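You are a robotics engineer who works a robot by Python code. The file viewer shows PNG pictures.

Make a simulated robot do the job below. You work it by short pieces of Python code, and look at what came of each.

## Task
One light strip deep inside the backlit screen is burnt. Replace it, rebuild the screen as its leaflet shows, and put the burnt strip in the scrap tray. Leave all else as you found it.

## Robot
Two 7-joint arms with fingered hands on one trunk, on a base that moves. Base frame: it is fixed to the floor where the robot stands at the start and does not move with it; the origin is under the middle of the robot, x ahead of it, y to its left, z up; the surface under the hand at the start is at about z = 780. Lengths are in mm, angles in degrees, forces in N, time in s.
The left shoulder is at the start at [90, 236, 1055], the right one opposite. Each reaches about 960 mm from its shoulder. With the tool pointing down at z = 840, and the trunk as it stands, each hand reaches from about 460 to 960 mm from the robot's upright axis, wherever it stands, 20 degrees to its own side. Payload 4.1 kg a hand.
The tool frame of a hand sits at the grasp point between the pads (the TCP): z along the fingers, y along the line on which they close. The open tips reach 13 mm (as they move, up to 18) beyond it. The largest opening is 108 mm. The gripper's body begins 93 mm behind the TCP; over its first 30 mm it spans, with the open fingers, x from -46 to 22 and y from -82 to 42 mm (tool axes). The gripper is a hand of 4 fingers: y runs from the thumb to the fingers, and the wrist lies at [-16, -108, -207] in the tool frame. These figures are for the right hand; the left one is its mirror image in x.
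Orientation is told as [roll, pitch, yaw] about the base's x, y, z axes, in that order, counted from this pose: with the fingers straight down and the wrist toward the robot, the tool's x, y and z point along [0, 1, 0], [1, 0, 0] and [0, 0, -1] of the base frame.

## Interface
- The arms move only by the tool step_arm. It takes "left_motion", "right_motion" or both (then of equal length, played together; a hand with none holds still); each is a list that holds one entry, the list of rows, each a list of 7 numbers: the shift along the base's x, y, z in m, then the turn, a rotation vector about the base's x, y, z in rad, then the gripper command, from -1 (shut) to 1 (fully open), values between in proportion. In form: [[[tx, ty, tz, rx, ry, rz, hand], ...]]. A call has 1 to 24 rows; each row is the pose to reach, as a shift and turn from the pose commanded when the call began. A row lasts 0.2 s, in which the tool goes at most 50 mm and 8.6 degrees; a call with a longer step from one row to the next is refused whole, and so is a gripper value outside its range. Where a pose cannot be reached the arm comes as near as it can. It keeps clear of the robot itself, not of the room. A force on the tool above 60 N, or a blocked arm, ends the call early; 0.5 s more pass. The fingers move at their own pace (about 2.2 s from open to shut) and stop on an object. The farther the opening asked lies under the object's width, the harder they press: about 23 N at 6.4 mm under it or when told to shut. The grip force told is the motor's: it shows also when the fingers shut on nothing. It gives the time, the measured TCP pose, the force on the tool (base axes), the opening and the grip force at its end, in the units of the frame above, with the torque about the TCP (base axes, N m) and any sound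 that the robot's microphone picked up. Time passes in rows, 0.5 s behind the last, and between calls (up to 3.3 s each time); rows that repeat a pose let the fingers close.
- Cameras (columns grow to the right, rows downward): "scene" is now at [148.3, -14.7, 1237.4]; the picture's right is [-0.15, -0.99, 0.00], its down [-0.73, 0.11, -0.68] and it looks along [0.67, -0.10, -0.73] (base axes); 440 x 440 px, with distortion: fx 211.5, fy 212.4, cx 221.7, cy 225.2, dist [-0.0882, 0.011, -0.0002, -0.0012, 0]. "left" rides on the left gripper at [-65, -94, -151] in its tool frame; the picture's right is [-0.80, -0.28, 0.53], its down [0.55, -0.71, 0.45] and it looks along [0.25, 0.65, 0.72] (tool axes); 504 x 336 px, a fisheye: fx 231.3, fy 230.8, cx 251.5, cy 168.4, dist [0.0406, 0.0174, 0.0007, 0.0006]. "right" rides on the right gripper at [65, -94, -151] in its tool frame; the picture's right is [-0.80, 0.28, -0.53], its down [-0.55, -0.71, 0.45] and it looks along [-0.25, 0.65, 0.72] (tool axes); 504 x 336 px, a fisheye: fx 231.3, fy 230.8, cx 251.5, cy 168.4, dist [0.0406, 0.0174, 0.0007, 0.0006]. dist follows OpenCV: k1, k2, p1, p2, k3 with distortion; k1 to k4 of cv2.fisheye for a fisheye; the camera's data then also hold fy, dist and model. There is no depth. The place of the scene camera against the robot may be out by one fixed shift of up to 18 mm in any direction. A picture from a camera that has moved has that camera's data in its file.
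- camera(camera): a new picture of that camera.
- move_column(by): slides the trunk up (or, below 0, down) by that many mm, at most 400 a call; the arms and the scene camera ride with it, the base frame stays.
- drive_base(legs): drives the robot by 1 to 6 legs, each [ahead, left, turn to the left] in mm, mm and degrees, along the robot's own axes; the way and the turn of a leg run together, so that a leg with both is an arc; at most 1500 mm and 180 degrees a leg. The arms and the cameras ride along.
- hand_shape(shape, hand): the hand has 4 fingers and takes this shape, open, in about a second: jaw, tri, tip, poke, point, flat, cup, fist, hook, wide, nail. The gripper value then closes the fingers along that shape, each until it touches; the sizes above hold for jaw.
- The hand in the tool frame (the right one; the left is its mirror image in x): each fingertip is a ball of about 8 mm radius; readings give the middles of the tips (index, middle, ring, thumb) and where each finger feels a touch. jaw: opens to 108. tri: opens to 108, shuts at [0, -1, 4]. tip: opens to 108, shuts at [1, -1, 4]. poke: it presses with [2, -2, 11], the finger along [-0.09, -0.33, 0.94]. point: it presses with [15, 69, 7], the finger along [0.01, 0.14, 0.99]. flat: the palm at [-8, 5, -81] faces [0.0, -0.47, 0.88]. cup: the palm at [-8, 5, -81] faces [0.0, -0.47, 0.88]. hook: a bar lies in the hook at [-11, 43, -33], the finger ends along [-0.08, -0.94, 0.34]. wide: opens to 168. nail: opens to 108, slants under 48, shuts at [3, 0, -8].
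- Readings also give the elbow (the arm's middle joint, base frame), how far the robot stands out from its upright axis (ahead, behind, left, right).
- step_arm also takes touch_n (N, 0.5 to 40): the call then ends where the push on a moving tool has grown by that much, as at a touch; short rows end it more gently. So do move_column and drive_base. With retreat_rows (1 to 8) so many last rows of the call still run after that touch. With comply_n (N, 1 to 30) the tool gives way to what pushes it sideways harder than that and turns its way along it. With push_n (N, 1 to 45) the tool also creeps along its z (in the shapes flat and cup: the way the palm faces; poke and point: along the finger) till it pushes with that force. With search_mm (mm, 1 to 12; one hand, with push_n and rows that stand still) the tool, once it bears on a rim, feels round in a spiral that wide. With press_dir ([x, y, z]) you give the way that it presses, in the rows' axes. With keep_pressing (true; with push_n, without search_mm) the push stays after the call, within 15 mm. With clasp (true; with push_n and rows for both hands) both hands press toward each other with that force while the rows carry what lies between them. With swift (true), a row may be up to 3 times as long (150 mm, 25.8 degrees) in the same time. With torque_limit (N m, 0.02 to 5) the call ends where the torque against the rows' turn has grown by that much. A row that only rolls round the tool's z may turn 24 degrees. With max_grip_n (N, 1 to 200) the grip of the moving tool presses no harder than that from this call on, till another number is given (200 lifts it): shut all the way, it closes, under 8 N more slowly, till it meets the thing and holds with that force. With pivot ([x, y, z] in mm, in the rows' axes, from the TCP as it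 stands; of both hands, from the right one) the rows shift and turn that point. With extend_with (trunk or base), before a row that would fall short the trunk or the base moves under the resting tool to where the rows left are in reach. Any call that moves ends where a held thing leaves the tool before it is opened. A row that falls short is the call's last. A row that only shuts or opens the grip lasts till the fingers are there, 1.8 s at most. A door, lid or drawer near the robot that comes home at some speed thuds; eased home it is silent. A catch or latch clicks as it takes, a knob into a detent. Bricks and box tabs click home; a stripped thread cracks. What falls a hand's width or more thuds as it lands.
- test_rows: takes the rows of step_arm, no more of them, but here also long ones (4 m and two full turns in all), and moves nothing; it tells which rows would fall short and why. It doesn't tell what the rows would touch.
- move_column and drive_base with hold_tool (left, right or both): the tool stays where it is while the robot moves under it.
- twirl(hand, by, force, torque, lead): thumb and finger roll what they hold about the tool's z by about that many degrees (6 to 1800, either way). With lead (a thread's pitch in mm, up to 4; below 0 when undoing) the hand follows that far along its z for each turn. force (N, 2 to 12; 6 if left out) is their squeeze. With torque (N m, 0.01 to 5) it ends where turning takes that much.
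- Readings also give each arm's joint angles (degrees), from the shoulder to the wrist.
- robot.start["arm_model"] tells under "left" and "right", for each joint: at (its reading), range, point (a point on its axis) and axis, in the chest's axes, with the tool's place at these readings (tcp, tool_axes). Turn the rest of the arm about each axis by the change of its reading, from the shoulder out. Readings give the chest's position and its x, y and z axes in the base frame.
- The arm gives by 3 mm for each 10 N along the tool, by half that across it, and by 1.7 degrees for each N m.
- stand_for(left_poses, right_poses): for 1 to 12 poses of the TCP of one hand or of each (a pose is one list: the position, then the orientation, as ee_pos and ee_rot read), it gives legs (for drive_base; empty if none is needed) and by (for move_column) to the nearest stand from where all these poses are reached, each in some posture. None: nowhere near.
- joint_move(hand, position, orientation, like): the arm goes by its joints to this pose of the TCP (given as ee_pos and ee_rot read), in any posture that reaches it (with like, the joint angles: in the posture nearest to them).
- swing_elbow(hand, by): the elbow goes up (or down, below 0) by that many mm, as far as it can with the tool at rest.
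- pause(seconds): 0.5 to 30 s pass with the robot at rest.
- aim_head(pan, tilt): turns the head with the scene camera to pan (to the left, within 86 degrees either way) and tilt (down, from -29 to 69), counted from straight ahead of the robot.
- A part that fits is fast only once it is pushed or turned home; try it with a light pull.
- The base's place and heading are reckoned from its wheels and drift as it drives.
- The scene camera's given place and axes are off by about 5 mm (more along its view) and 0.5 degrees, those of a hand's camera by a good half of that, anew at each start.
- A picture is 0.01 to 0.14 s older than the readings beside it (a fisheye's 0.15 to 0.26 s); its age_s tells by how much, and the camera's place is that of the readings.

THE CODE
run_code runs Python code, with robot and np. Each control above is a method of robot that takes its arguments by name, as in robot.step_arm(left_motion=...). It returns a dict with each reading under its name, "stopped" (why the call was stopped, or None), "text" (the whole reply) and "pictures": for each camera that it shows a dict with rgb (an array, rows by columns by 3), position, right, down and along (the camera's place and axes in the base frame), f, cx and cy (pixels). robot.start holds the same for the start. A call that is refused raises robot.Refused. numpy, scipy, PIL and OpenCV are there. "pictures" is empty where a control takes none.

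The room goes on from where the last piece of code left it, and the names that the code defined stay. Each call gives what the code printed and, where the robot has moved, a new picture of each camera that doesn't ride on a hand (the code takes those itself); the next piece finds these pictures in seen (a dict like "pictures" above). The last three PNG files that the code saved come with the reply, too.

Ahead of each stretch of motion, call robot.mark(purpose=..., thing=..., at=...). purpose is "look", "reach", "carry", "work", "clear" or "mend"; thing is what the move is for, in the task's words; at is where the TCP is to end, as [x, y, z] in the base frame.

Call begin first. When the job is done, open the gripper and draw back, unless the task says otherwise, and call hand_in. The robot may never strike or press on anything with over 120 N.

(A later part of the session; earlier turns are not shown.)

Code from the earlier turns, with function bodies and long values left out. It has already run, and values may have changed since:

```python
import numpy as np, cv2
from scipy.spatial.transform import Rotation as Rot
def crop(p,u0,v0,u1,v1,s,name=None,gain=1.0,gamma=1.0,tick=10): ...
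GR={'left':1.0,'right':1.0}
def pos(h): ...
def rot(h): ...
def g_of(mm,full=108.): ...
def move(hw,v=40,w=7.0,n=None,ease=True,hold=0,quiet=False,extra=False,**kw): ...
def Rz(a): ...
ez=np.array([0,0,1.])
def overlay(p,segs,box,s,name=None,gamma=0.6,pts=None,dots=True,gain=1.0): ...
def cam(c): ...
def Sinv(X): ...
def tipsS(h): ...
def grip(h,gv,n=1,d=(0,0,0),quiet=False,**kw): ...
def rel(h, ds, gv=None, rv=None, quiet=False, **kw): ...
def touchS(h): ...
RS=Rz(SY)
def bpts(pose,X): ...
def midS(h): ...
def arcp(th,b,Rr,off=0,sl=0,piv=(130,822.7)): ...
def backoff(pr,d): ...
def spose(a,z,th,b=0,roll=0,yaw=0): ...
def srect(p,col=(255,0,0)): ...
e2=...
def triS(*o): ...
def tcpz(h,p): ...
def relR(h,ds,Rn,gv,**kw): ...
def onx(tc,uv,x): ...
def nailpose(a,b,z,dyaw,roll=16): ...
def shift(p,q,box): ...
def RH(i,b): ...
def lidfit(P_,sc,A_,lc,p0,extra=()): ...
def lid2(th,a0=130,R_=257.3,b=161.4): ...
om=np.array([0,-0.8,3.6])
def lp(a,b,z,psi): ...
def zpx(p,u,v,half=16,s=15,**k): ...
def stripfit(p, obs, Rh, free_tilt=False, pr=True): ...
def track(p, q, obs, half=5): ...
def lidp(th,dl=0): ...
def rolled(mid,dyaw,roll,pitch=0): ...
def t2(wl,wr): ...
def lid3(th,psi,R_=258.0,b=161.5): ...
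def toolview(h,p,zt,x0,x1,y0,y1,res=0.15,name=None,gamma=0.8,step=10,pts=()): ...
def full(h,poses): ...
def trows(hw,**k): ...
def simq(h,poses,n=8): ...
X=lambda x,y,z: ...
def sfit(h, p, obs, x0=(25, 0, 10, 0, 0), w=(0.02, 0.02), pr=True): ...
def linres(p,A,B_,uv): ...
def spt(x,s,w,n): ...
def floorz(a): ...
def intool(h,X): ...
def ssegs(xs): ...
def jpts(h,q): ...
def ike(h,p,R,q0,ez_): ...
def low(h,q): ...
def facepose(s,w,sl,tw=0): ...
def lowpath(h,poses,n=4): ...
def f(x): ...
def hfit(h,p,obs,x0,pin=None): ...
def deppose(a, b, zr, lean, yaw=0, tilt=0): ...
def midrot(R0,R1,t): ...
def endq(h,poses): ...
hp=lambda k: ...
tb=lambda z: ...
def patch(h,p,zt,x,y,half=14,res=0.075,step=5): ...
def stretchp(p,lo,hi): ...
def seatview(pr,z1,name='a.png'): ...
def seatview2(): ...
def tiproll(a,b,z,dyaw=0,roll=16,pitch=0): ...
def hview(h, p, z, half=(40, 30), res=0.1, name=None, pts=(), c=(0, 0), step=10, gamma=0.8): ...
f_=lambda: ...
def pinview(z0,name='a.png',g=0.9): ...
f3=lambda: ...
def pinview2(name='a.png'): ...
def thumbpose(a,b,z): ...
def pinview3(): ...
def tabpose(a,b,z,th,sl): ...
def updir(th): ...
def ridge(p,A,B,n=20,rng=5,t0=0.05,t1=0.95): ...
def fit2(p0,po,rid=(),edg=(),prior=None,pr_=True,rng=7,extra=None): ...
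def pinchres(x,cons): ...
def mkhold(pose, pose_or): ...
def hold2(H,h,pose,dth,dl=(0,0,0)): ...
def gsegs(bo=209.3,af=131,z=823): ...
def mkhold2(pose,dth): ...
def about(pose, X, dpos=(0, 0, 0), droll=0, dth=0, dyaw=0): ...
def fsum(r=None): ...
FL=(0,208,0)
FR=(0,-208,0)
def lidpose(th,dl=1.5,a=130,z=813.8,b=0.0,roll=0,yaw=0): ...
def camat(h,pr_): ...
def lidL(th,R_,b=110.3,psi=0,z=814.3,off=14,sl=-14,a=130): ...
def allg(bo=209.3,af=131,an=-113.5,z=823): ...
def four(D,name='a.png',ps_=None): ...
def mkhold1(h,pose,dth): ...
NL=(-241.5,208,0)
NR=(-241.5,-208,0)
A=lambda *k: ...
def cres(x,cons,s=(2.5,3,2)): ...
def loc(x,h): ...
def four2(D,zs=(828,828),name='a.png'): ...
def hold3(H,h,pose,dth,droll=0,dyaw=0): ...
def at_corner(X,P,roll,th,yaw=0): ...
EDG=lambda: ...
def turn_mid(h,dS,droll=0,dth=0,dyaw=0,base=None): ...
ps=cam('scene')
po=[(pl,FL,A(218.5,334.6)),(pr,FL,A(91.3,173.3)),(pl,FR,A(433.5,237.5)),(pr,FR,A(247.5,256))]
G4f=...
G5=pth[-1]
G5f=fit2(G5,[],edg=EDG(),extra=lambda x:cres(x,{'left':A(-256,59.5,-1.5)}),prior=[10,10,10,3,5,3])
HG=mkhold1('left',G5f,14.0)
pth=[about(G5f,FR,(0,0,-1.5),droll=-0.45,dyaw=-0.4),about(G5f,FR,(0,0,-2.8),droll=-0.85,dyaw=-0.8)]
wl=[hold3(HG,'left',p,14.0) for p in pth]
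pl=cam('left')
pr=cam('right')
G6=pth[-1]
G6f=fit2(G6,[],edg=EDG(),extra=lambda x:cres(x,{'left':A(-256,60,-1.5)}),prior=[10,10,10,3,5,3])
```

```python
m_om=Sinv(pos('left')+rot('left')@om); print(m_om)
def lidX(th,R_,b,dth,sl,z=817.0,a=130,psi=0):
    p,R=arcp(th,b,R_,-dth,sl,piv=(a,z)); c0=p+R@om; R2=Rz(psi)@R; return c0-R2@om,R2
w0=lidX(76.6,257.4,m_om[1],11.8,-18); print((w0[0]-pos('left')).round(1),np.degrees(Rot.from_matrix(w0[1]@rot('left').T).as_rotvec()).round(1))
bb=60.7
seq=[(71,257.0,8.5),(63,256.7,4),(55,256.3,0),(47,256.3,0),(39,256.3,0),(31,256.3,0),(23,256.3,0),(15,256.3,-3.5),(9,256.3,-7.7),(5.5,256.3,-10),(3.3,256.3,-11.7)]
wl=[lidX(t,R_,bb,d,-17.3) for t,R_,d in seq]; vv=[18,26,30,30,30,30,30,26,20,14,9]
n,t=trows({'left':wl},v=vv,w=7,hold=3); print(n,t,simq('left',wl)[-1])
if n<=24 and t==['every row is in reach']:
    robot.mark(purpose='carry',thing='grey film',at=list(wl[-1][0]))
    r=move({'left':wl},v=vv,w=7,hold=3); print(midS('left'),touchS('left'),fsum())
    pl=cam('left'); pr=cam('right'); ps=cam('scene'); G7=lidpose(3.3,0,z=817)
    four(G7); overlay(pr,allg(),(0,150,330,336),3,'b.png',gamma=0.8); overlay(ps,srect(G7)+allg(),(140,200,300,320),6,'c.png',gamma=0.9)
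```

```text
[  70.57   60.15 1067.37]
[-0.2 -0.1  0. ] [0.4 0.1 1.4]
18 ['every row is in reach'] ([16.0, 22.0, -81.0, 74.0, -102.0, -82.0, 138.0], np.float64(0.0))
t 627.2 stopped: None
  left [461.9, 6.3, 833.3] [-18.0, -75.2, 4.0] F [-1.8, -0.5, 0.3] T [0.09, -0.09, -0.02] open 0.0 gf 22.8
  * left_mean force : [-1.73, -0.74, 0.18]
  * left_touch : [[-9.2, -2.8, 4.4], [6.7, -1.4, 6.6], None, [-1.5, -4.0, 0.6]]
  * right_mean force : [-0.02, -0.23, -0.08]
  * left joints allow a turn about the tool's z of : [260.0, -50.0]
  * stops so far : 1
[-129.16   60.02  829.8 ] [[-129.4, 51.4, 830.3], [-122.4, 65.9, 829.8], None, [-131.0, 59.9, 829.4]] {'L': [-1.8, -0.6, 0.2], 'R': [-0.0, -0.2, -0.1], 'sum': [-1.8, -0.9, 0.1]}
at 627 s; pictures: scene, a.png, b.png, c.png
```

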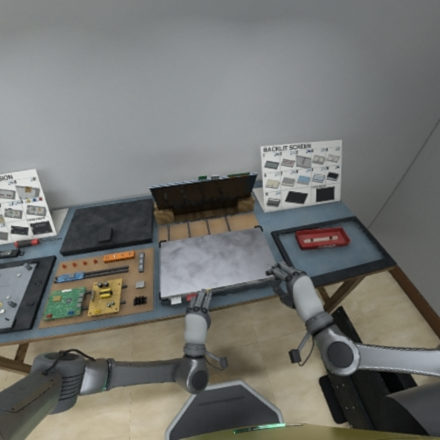

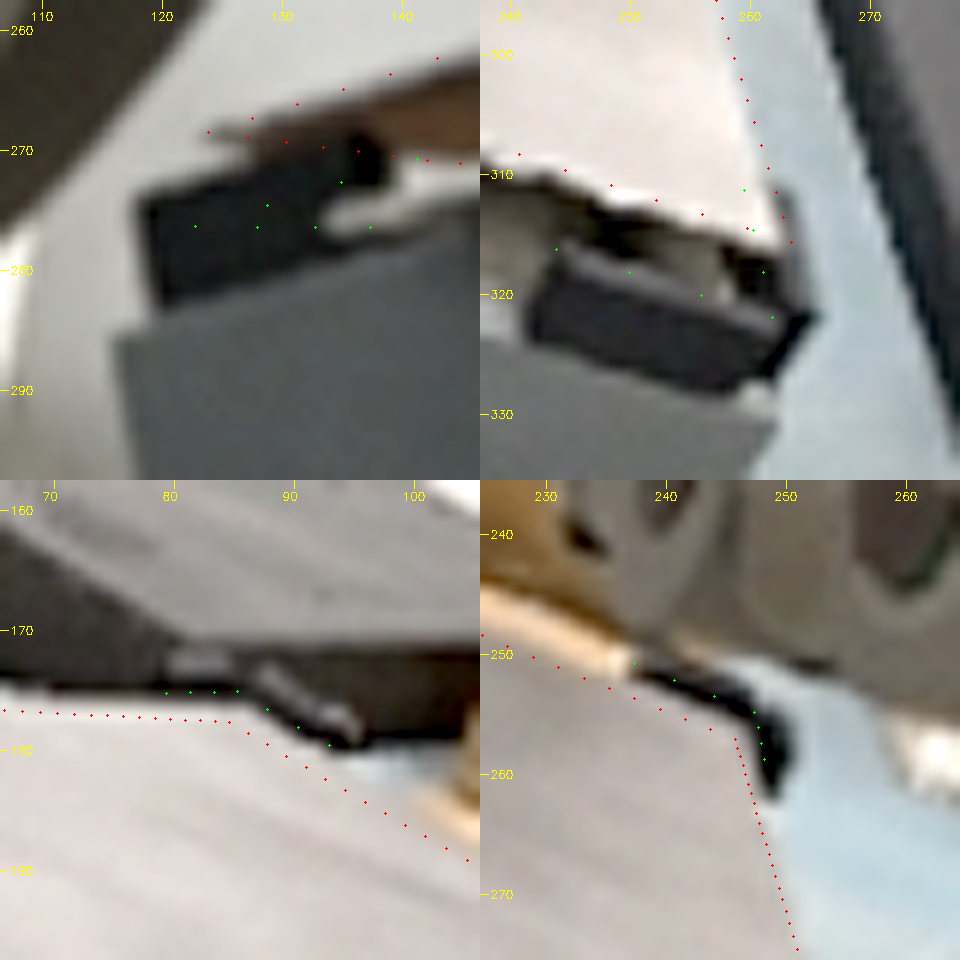

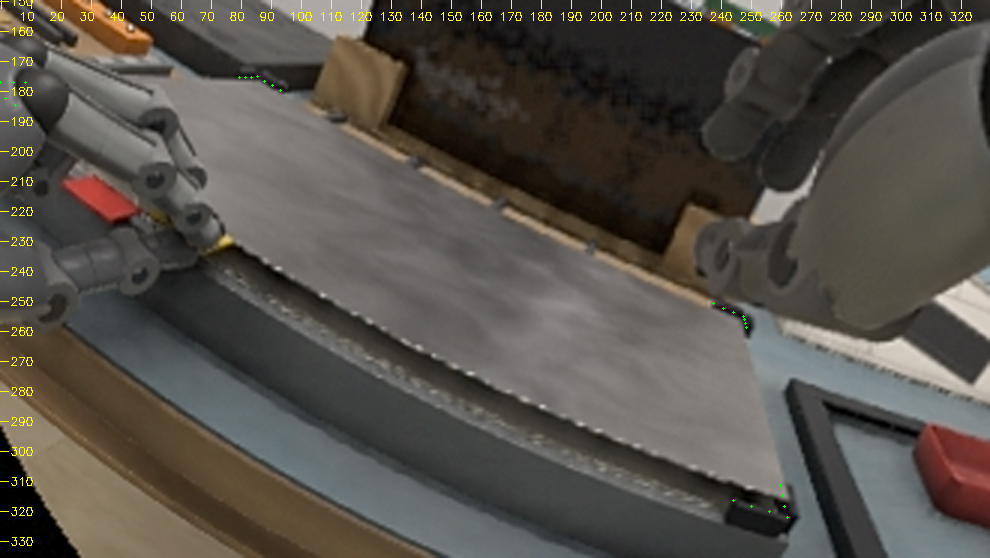

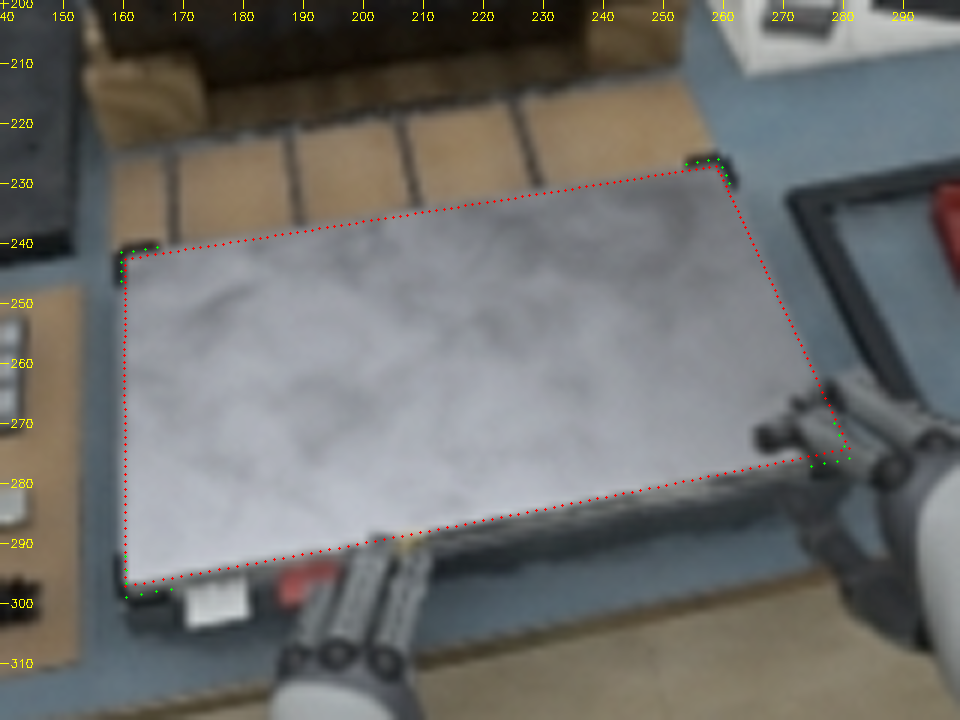

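```python
robot.mark(purpose='carry',thing='grey film',at=list(pos('left')-13*ez))
r=rel('left',[-3*ez,-6*ez,-9*ez,-11.5*ez,-13*ez,-13*ez,-13*ez],touch_n=4,quiet=True)
print(r['stopped'],fsum(),midS('left'),touchS('left'))
pl=cam('left'); pr=cam('right'); G7=lidpose(0,0,z=817); four(G7); crop(pr,0,150,330,336,3,'b.png',gamma=0.8)
```

```text
None {'L': [-2.4, -0.4, 1.4], 'R': [0.3, 0.1, -0.2], 'sum': [-2.1, -0.3, 1.3]} [-126.83   59.27  817.31] [[-126.8, 50.4, 818.1], [-118.7, 70.6, 818.0], None, [-128.6, 60.5, 818.0]]
at 629 s; pictures: scene, a.png, b.png
```

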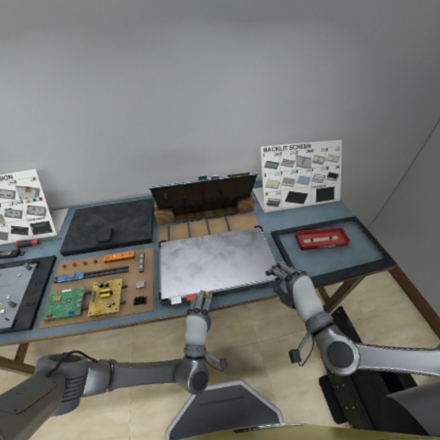

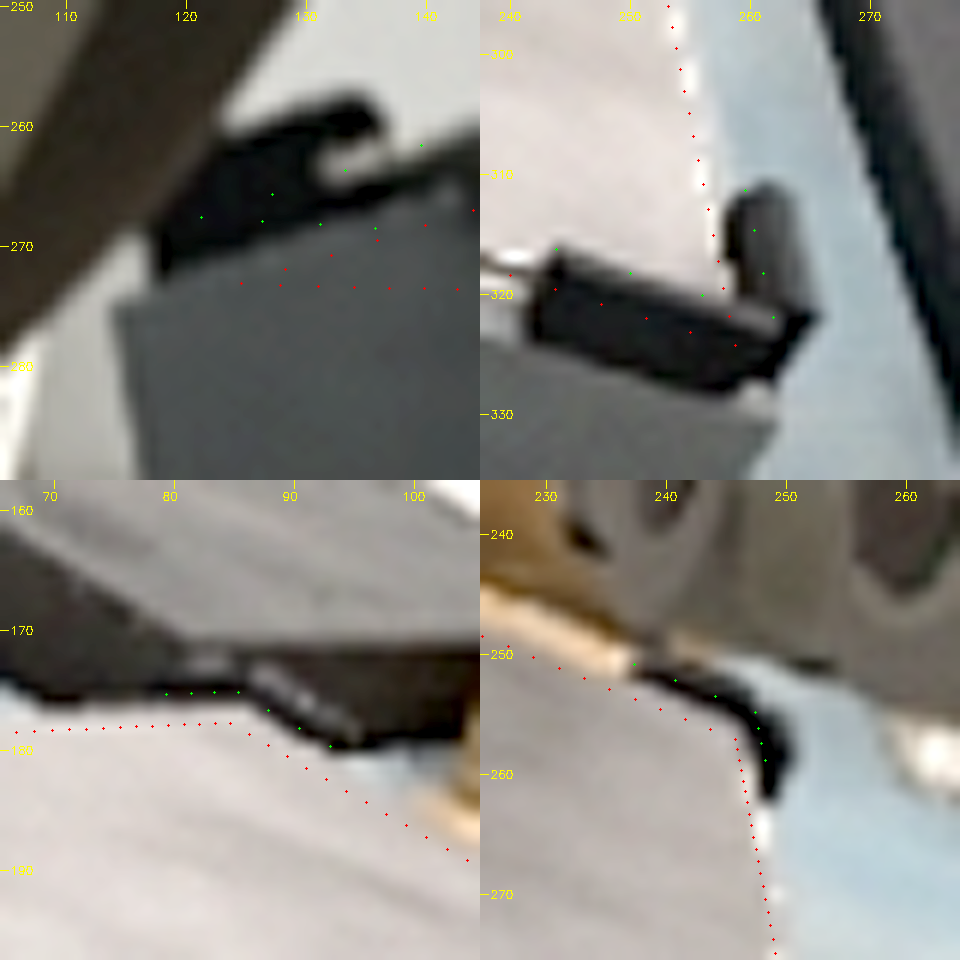

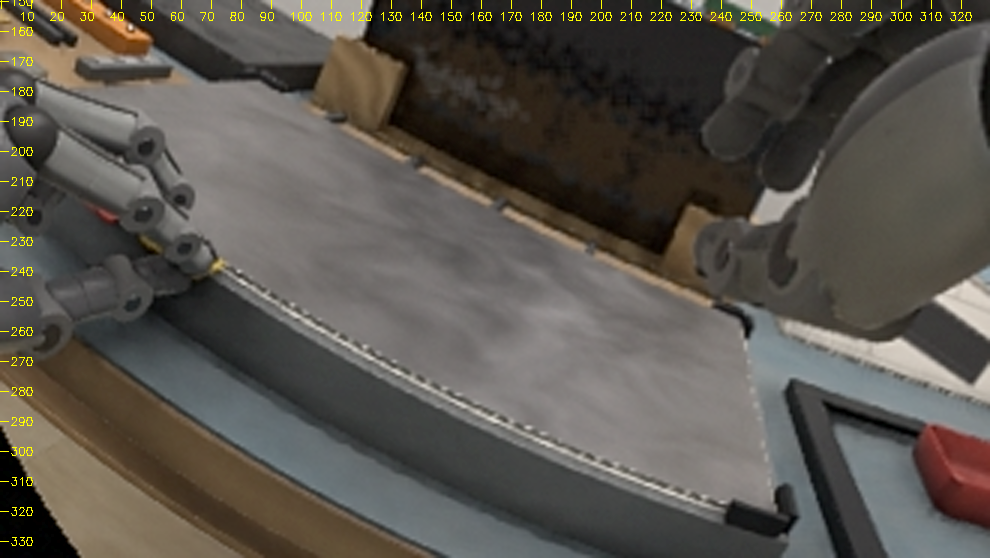

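```python
pr0=(pos('left'),rot('left'))
robot.mark(purpose='clear',thing='grey film',at=list(backoff(pr0,32)[0]))
r=grip('left',g_of(16),n=1,quiet=True); print(r['left_opening'],fsum(),midS('left'),r.get('left_touch'))
pr0=(pos('left'),rot('left'))
tg=(225.8,6.8,1035.6)
wl=[backoff(pr0,14),backoff(pr0,32),tabpose(-168,56,875,28,-16),tabpose(-80,42,1005,52,-14),tabpose(90,18,1090,68,-14),tabpose(195,tg[1],1090,71,-14),tabpose(tg[0]-10.3,tg[1],tg[2]+28.2,70,-14),tabpose(*tg,70,-14)]
vv=[14,22,36,44,44,36,22,12]
n,t=trows({'left':wl},v=vv,w=7.5,hold=2); print(n,t)
if n<=24 and t==['every row is in reach']:
    robot.mark(purpose='reach',thing='blue film',at=list(wl[-1][0]))
    r=move({'left':wl},v=vv,w=7.5,hold=2); print(midS('left'),tipsS('left'),r.get('left_touch'))
    pl=cam('left'); pr=cam('right'); ps=cam('scene')
    crop(pl,200,150,340,250,6,'a.png'); crop(pr,0,150,330,336,3,'b.png',gamma=0.8); crop(ps,140,200,300,320,6,'c.png')
```

```text
18.1 {'L': [-1.4, -0.1, 1.0], 'R': [0.0, -0.2, -0.0], 'sum': [-1.4, -0.2, 0.9]} [-124.81   59.1   817.93] None
22 ['every row is in reach']
t 635.1 stopped: None
  left [819.9, -27.1, 1038.2] [-14.2, -19.7, 3.4] F [0.1, -0.1, -1.7] T [-0.02, -0.05, 0.01] open 16.9 gf 0.1
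  * left_mean force : [0.05, -0.13, -0.13]
  * right_mean force : [0.34, -0.19, -0.44]
  * left joints allow a turn about the tool's z of : [60.0, -90.0]
  * stops so far : 1
[ 226.13    6.   1034.23] [[ 240.9   -4.3 1042. ]
 [ 243.2   16.2 1037.5]
 [ 200.9   47.6 1084.5]
 [ 210.2    6.1 1028.7]] None
at 635 s; pictures: scene, a.png, b.png, c.png
```

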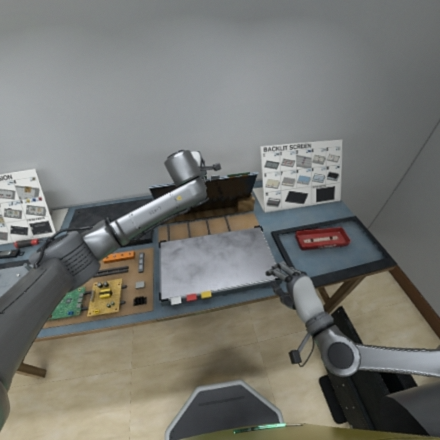

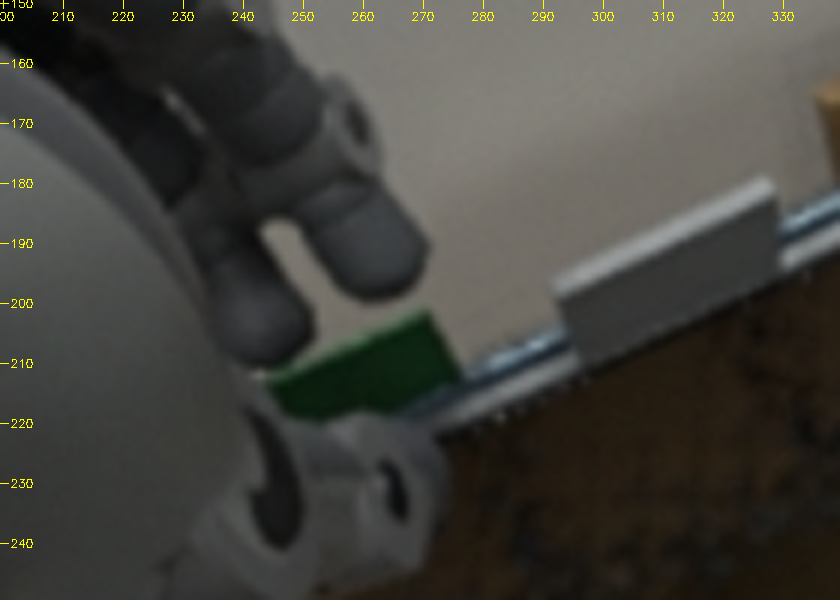

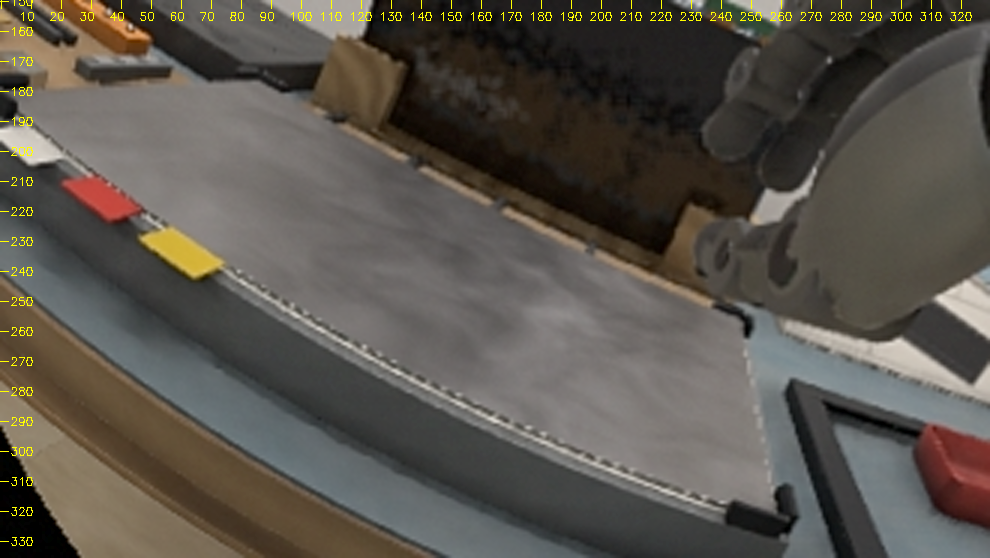

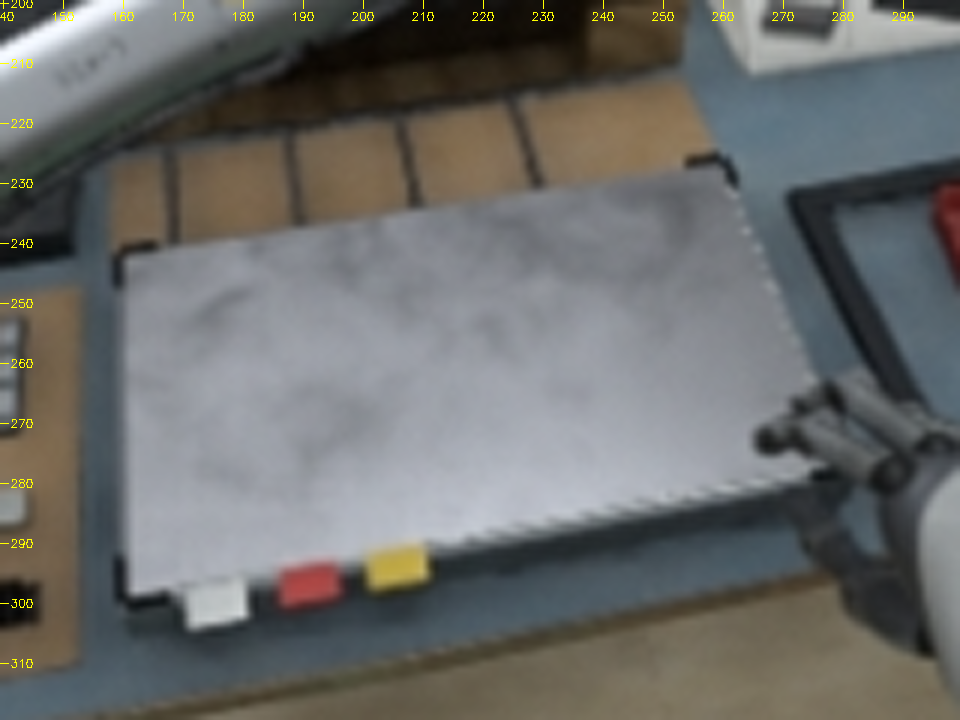

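```python
THING='blue film'
d=1.3*(RS@updir(70))+0.8*e2
r=rel('left',[d,d,d],gv=[GR['left'],-1,-1],quiet=True); print(r['left_grasp_force'],r['left_opening'],midS('left'),touchS('left'))
pl=cam('left'); crop(pl,200,150,340,250,6,'d.png')
if r['left_grasp_force']>15 and r.get('left_touch') is not None:
    m=midS('left'); B0=np.array(spose(m[0]+257.5*np.cos(np.radians(69.7)),m[2]-257.5*np.sin(np.radians(69.7)),69.7,b=m[1]-10),float); print(B0)
    HB=mkhold1('left',B0,0); b0=B0[1]; dz=B0[2]-799; da=B0[0]-314.7
    pth=[(spose(313.5+da,804+dz,74,b=b0),0),(spose(311+da,825+dz,80,b=b0),0),(spose(304,880,83,b=b0),2),(spose(290,975,85,b=b0),5),(spose(268,1070,86,b=b0),6)]
    wl=[hold2(HB,'left',p,d) for p,d in pth]
    n,t=trows({'left':wl},v=[18,30,40,42,34],w=6); print(n,t)
    if t==['every row is in reach']:
        robot.mark(purpose='carry',thing='blue film',at=list(wl[-1][0]))
        r=move({'left':wl},v=[18,30,40,42,34],w=6,hold=3); print(midS('left'),touchS('left'))
        pl=cam('left'); pr=cam('right'); ps=cam('scene'); B1=np.array(pth[-1][0],float)
        overlay(pl,srect(B1),(60,60,504,336),2.3,'a.png',gamma=0.9)
        overlay(ps,srect(B1),(110,60,310,250),5,'c.png',gamma=0.9)
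```

```text
22.6 0.0 [ 224.27    7.45 1037.31] [[224.6, -1.6, 1038.2], [225.8, 15.9, 1035.1], None, [224.0, 7.8, 1038.0]]
[313.61  -2.55 795.8    0.    69.7    0.  ]
11 ['every row is in reach']
t 640.1 stopped: None
  left [845.2, -23.8, 1328.0] [-14.3, -9.4, 3.6] F [-0.7, 0.0, -0.9] T [-0.01, 0.01, 0.01] open 0.0 gf 22.7
  * left_mean force : [0.11, -0.07, -0.65]
  * left_touch : [[-8.2, 2.0, 3.7], [8.1, -0.7, 2.7], None, [-0.2, -1.0, 2.3]]
  * right_mean force : [-0.25, 0.05, -0.09]
  * left joints allow a turn about the tool's z of : [70.0, -40.0]
  * stops so far : 1
[ 250.38    7.58 1325.15] [[253.0, -0.2, 1326.8], [250.8, 15.8, 1323.3], None, [250.1, 7.9, 1325.7]]
at 640 s; pictures: scene, d.png, a.png, c.png
```

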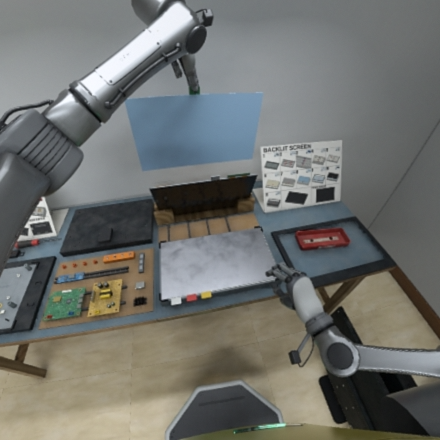

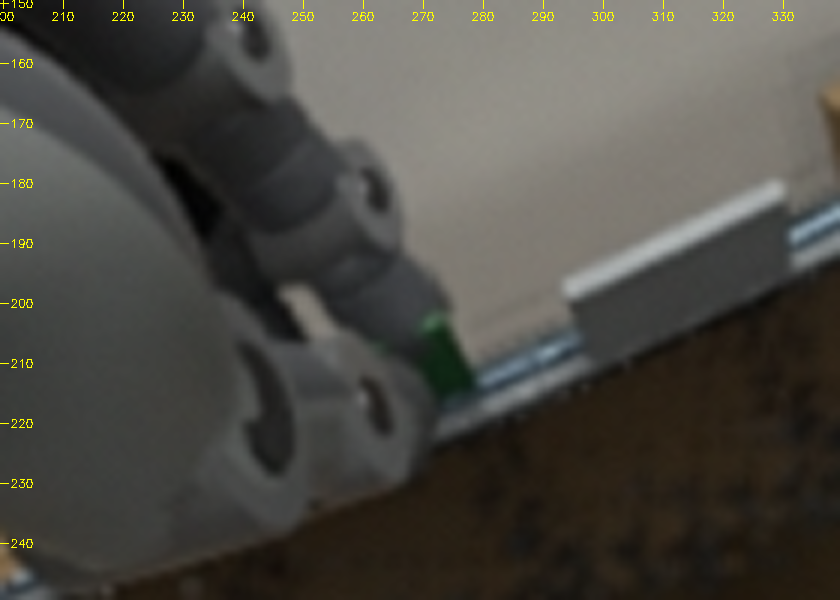

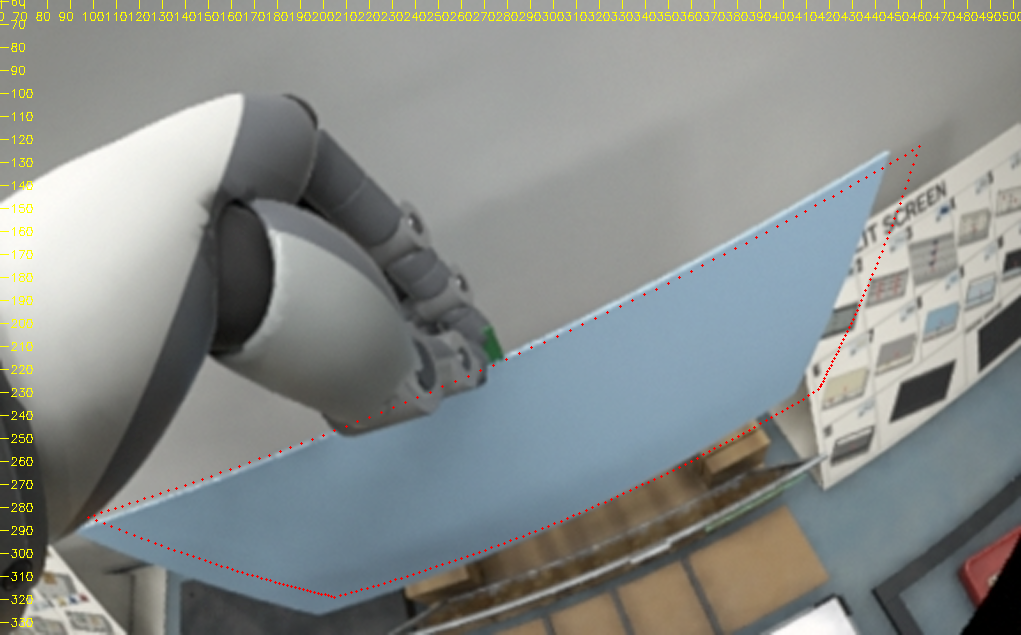

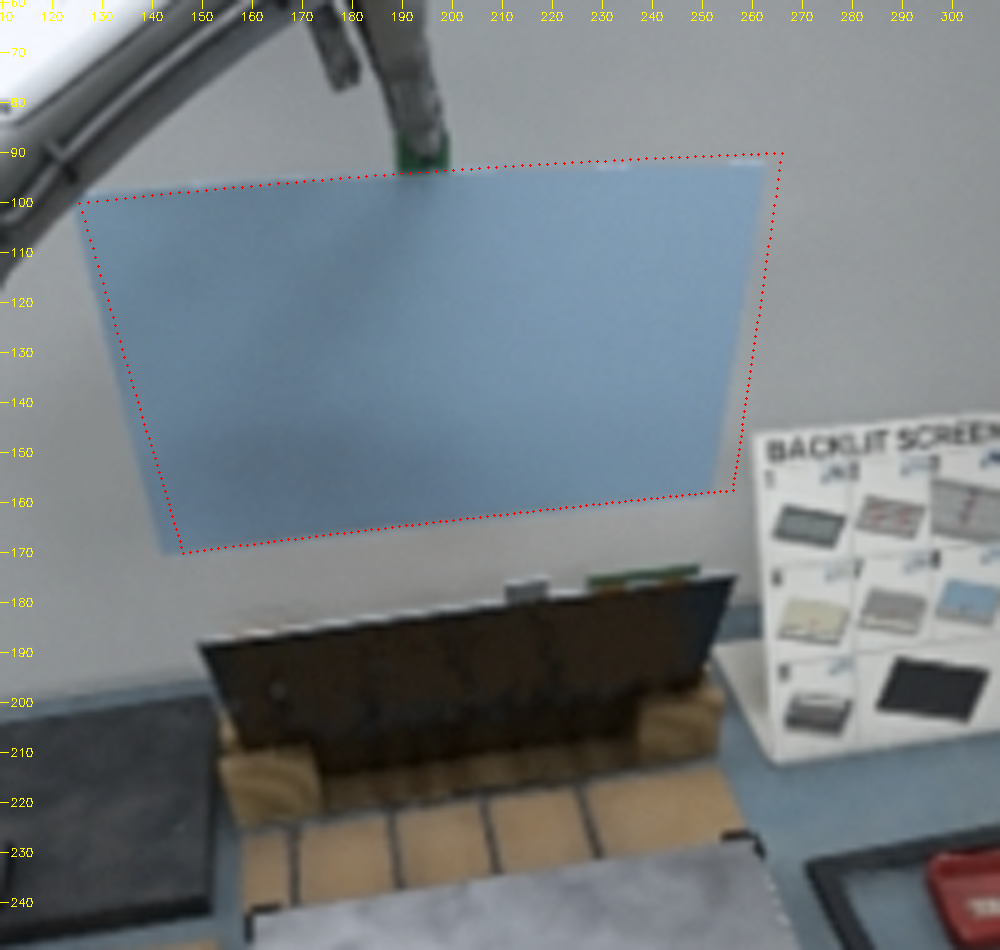

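```python
pl=cam('left'); pr=cam('right'); ps=cam('scene')
po=[(pl,NR,A(445.5,125.3)),(pl,FL,A(198.5,326.5)),(ps,NR,A(262.5,91.7)),(ps,FL,A(142,170.3)),(ps,FR,A(251.7,158.3))]
CB={'left':A(-257,10,-1)}
B1f=fit2(B1,po,edg=[(pl,NL,FL,dict(t0=0.2)),(pl,NR,FR,dict(t1=0.5)),(pl,(0,170,0),(0,-100,0),{}),(ps,NL,FL,dict(t0=0.2)),(ps,NR,FR,{}),(ps,FL,FR,{})],rid=[(pl,(-241.5,-30,0),(-241.5,-200,0))],rng=3,extra=lambda x:cres(x,CB)); print(loc(B1f,'left'),Sinv(bpts(B1f,[FL,FR])).round(1))
overlay(pl,srect(B1f),(60,60,504,336),2.3,'a.png',gamma=0.9)
```

```text
pose [ 266.2   10.5 1069.4    2.1   86.6    3.2] pts [[0.9, -0.3], [-0.3, 0.3], [0.6, 0.4], [0.0, 0.5], [0.1, 0.3]] edges [(10, 0.0), (10, -0.1), (8, -0.0), (10, 0.0), (10, 0.1), (10, -0.1), (10, 0.2)]
[-256.2    7.5   -0.6] [[ 254.6  218.  1077.2]
 [ 277.8 -197.  1061.6]]
at 640 s; pictures: a.png
```

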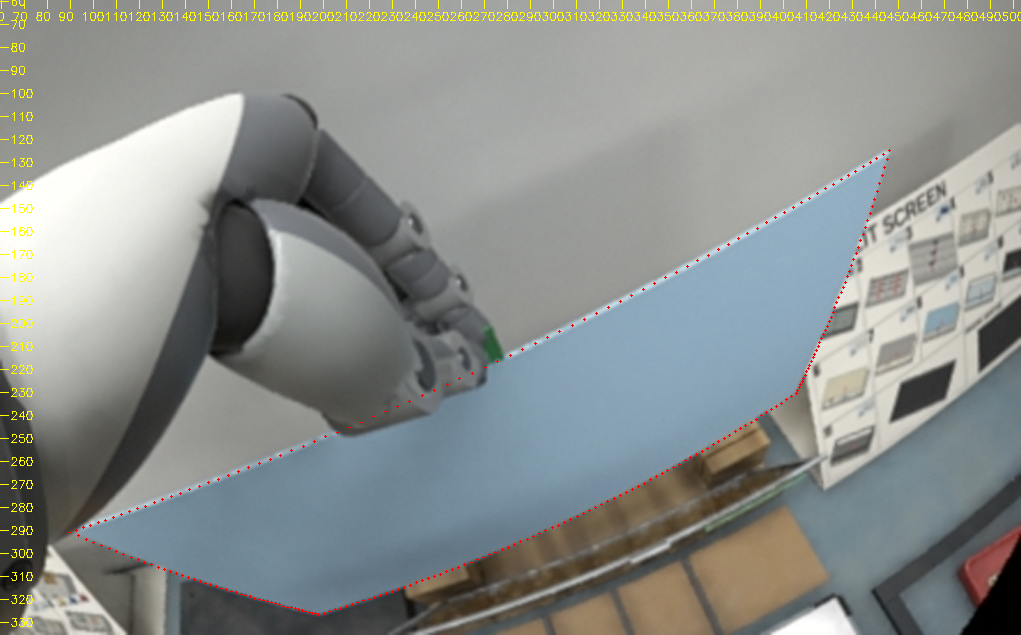

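```python
HB=mkhold1('left',B1f,6.6)
pth=[(spose(232,1073,86.3,b=10,roll=2.0,yaw=2.4),7),(spose(185,1066,85,b=9,roll=1.6,yaw=1),8.3),(spose(155,1000,83.8,b=7,roll=1.1,yaw=-0.5),10),(spose(132,905,82.3,b=4,roll=0.8,yaw=-1.2),11.6),(spose(120,843,81.5,b=1,roll=0.6,yaw=-1.5),12.5)]
wl=[hold2(HB,'left',p,d) for p,d in pth]; vv=[26,34,38,38,24]
n,t=trows({'left':wl},v=vv,w=5); print(n,t,simq('left',wl)[-1])
if t==['every row is in reach']:
    robot.mark(purpose='carry',thing='blue film',at=list(wl[-1][0]))
    r=move({'left':wl},v=vv,w=5,hold=3); print(midS('left'),touchS('left'))
    pl=cam('left'); pr=cam('right'); ps=cam('scene'); B2=A(120,8,843,2.2,81.5,0)
    overlay(pl,srect(B2),(60,60,504,336),2.3,'a.png',gamma=0.9)
    overlay(pr,srect(B2),(40,30,360,290),3,'b.png',gamma=0.9)
    overlay(ps,srect(B2),(120,150,320,320),5,'c.png',gamma=0.9)
```

```text
12 ['every row is in reach'] ([56.0, 29.0, -60.0, 112.0, 10.0, -79.0, 84.0], np.float64(0.0))
t 643.6 stopped: None
  left [674.8, -34.8, 1102.2] [-15.3, -20.2, -1.2] F [-0.4, 0.2, 0.2] T [-0.01, 0.01, -0.03] open 0.0 gf 22.8
  * left_mean force : [0.12, 0.13, -0.27]
  * left_touch : [[-7.8, 0.8, 3.9], [6.6, -0.1, 1.9], None, [-1.6, -0.2, 3.1]]
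  * right_mean force : [0.09, 0.3, 0.1]
  * left joints allow a turn about the tool's z of : [80.0, -50.0]
  * stops so far : 1
[  79.5     6.36 1099.45] [[80.6, -0.8, 1100.9], [81.6, 13.6, 1098.8], None, [80.5, 5.4, 1099.7]]
at 644 s; pictures: scene, a.png, b.png, c.png
```

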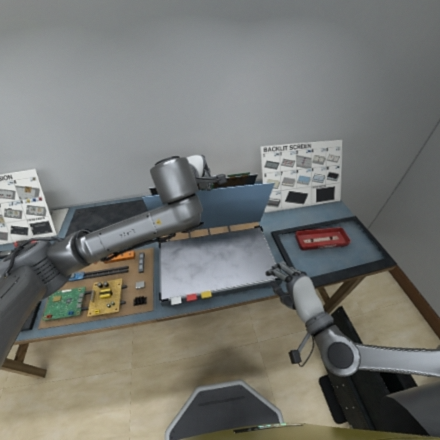

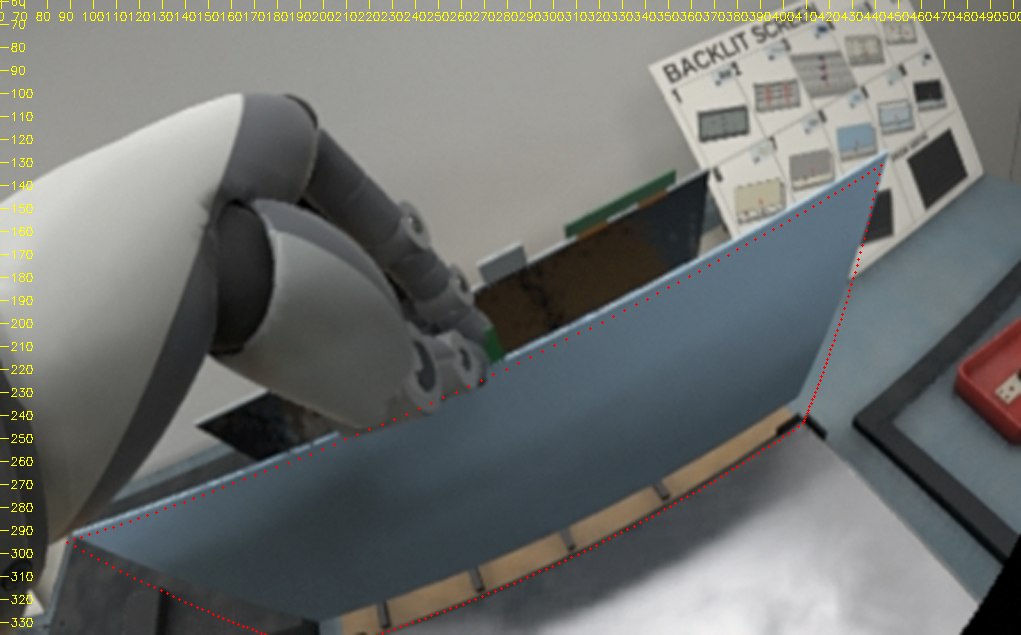

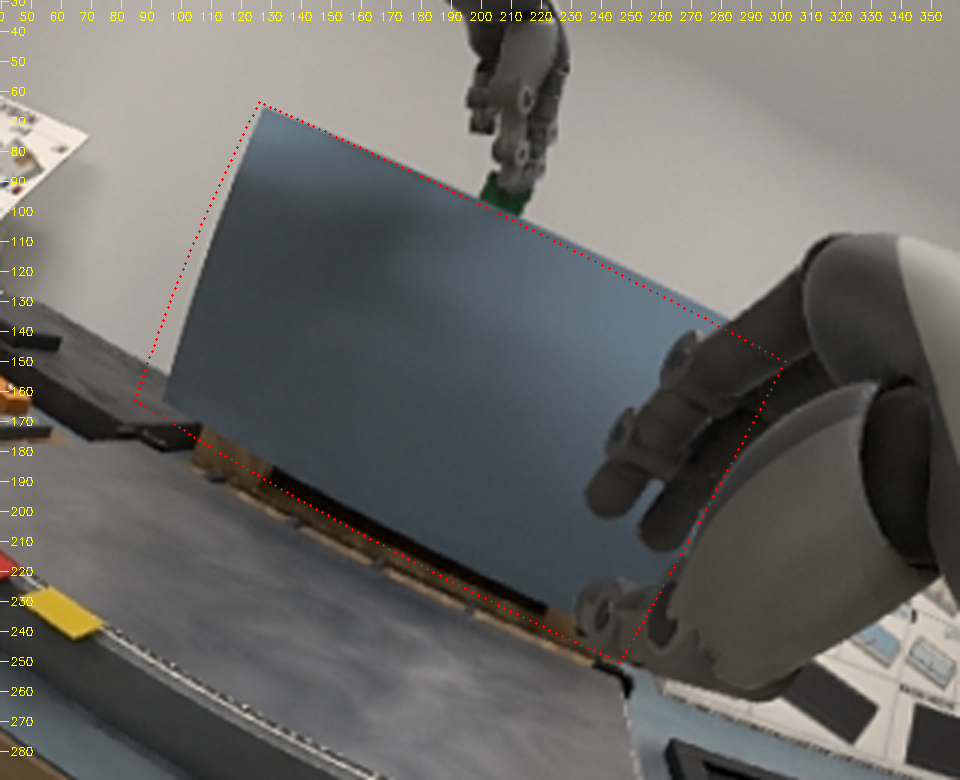

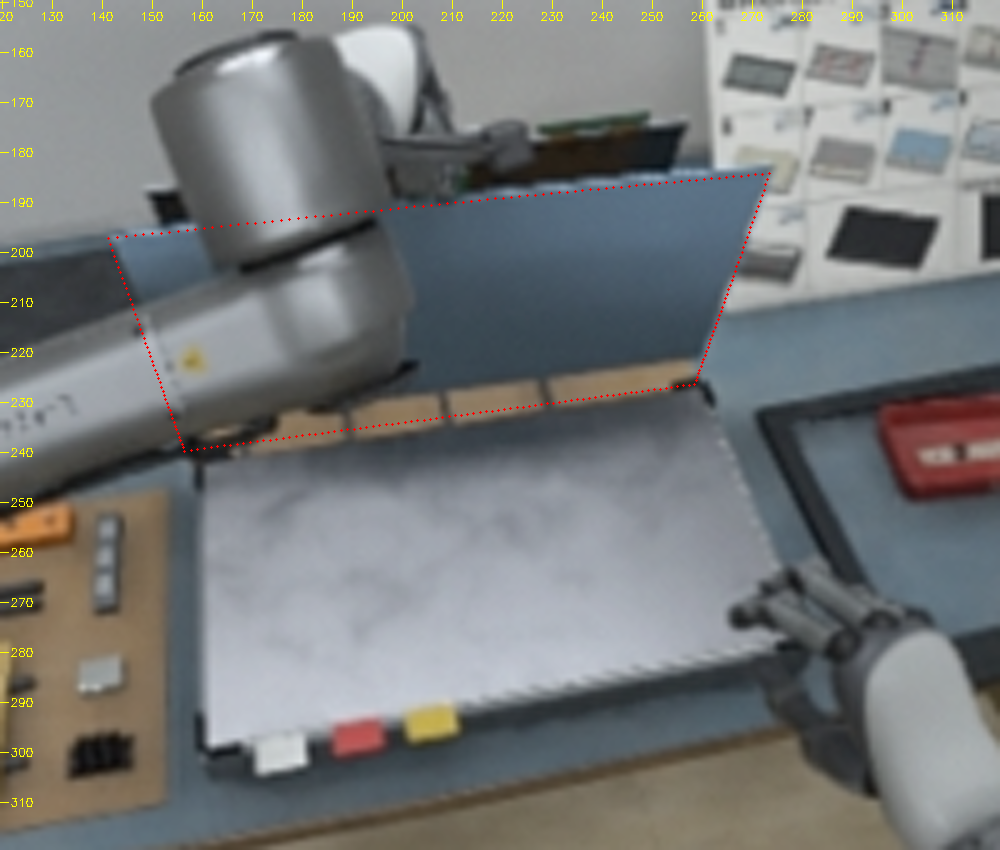

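```python
pl=cam('left'); pr=cam('right'); ps=cam('scene')
po=[(pl,NR,A(445,126)),(pl,FR,A(406,234)),(pl,FL,A(198.5,329)),(pr,NL,A(127.7,65)),(pr,FL,A(94,163)),(ps,FR,A(258.7,221.3))]
EDB=lambda:[(pl,NL,FL,dict(t0=0.3,t1=0.85)),(pl,NR,FR,dict(t0=0.45,t1=0.9)),(pl,(0,170,0),(0,-170,0),{}),(pr,NL,FL,dict(t1=0.8)),(pr,NL,(-241.5,-130,0),{}),(pr,(0,170,0),(0,-150,0),{})]
B2f=fit2(A(143,2,848,1,76,-1),po,edg=EDB(),extra=lambda x:cres(x,{'left':A(-256.5,8,-1)})); print(loc(B2f,'left'),Sinv(bpts(B2f,[FL,FR])).round(1))
four2(B2f,(835,835))
```

```text
pose [140.5   1.3 850.3   1.2  76.9  -1.2] pts [[0.7, -0.1], [0.1, -1.2], [-0.2, 0.5], [-0.1, -0.1], [-0.8, 0.0], [0.4, 0.3]] edges [(4, -0.6), (10, 0.1), (9, 0.0), (10, 0.2), (10, 0.0), (10, 0.1)]
[-256.4    9.    -3.1] [[ 144.9  209.2  854.7]
 [ 136.  -206.6  846. ]]
at 644 s; pictures: a.png
```

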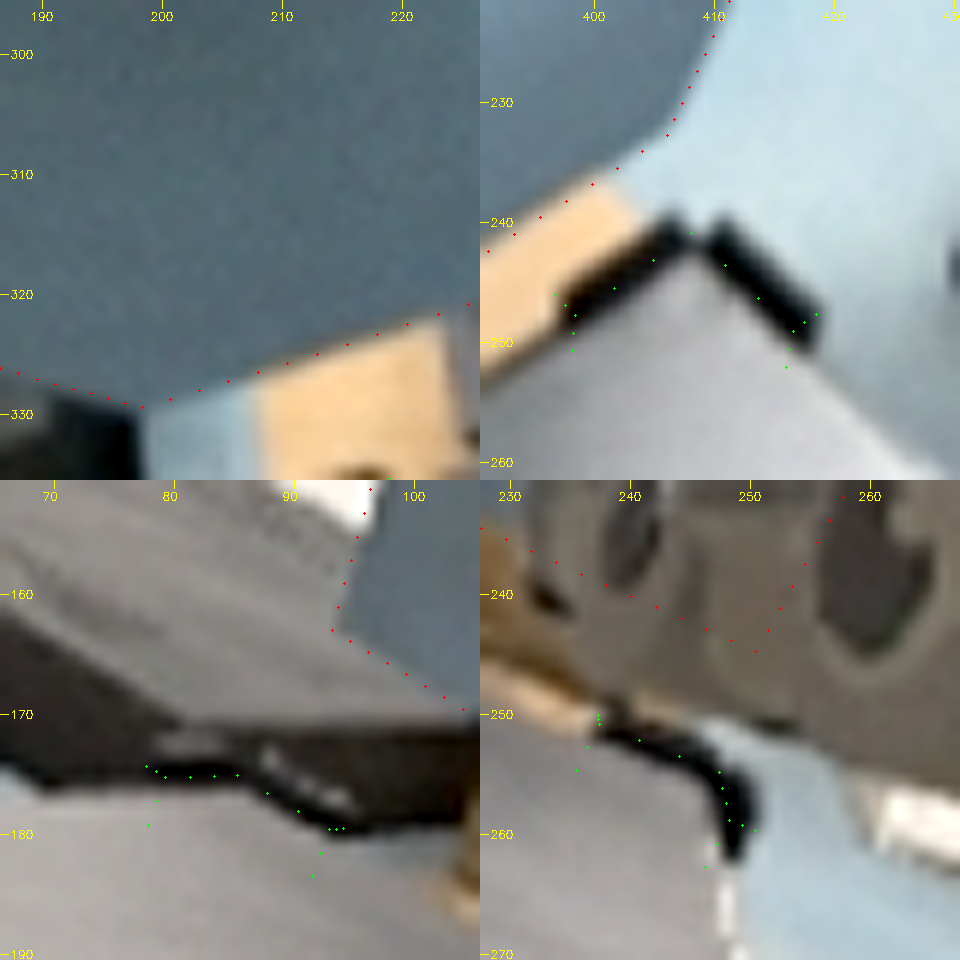

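```python
HB=mkhold1('left',B2f,7.9); print(HB['left'][0].round(1))
pth=[at_corner(FR,(126,-204.5,841),1.6,76.9,-0.4),at_corner(FR,(121,-204,831),1.9,76.9,0),at_corner(FR,(121,-204.5,820.8),1.9,76.9,0),at_corner(FR,(121,-210.6,820.0),1.7,76.9,0),at_corner(FR,(121,-210.6,819.5),0.0,76.9,0)]
wl=[hold3(HB,'left',p,7.9) for p in pth]; vv=[8,7,5,3.3,3.5]
n,t=trows({'left':wl},v=vv,w=1.0); print(n,t)
robot.mark(purpose='carry',thing='blue film',at=list(wl[-1][0]))
r=move({'left':wl},v=vv,w=1.0,hold=2); print(midS('left'),fsum())
pl=cam('left'); pr=cam('right'); B3=about(pth[-1],FR,(0,1.3,0))
B3f=fit2(B3,[],edg=EDB(),extra=lambda x:cres(x,{'left':A(-256.4,9,-2)}),prior=[10,10,10,3,5,3]); print(loc(B3f,'left'),Sinv(bpts(B3f,[FL,FR])).round(1))
four2(B3f,(820,820))
```

```text
[-255.4    9.4   -2.5]
11 ['every row is in reach']
t 646.7 stopped: None
  left [657.1, -35.4, 1071.7] [-16.0, -20.7, 0.5] F [-0.9, 2.0, 1.2] T [0.0, 0.0, -0.03] open 0.0 gf 22.7
  * left_mean force : [-0.8, 1.76, 2.13]
  * left_touch : [[-7.3, 1.0, 3.9], [7.0, -1.1, 2.5], None, [-0.8, -1.1, 2.4]]
  * right_mean force : [0.32, 0.11, 0.02]
  * left joints allow a turn about the tool's z of : [260.0, -50.0]
  * stops so far : 1
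[  61.99    6.78 1068.68] {'L': [-0.7, 1.8, 2.1], 'R': [0.3, 0.1, 0.0], 'sum': [-0.4, 1.9, 2.2]}
pose [120.1  -2.3 819.    0.1  77.5   0.9] pts [] edges [(7, 0.2), (10, -0.3), (10, -0.3), (10, 0.1), (10, 0.1), (10, 0.0)]
[-256.3   10.3   -2.6] [[ 116.8  205.7  819.3]
 [ 123.5 -210.2  818.8]]
at 647 s; pictures: scene, a.png
```

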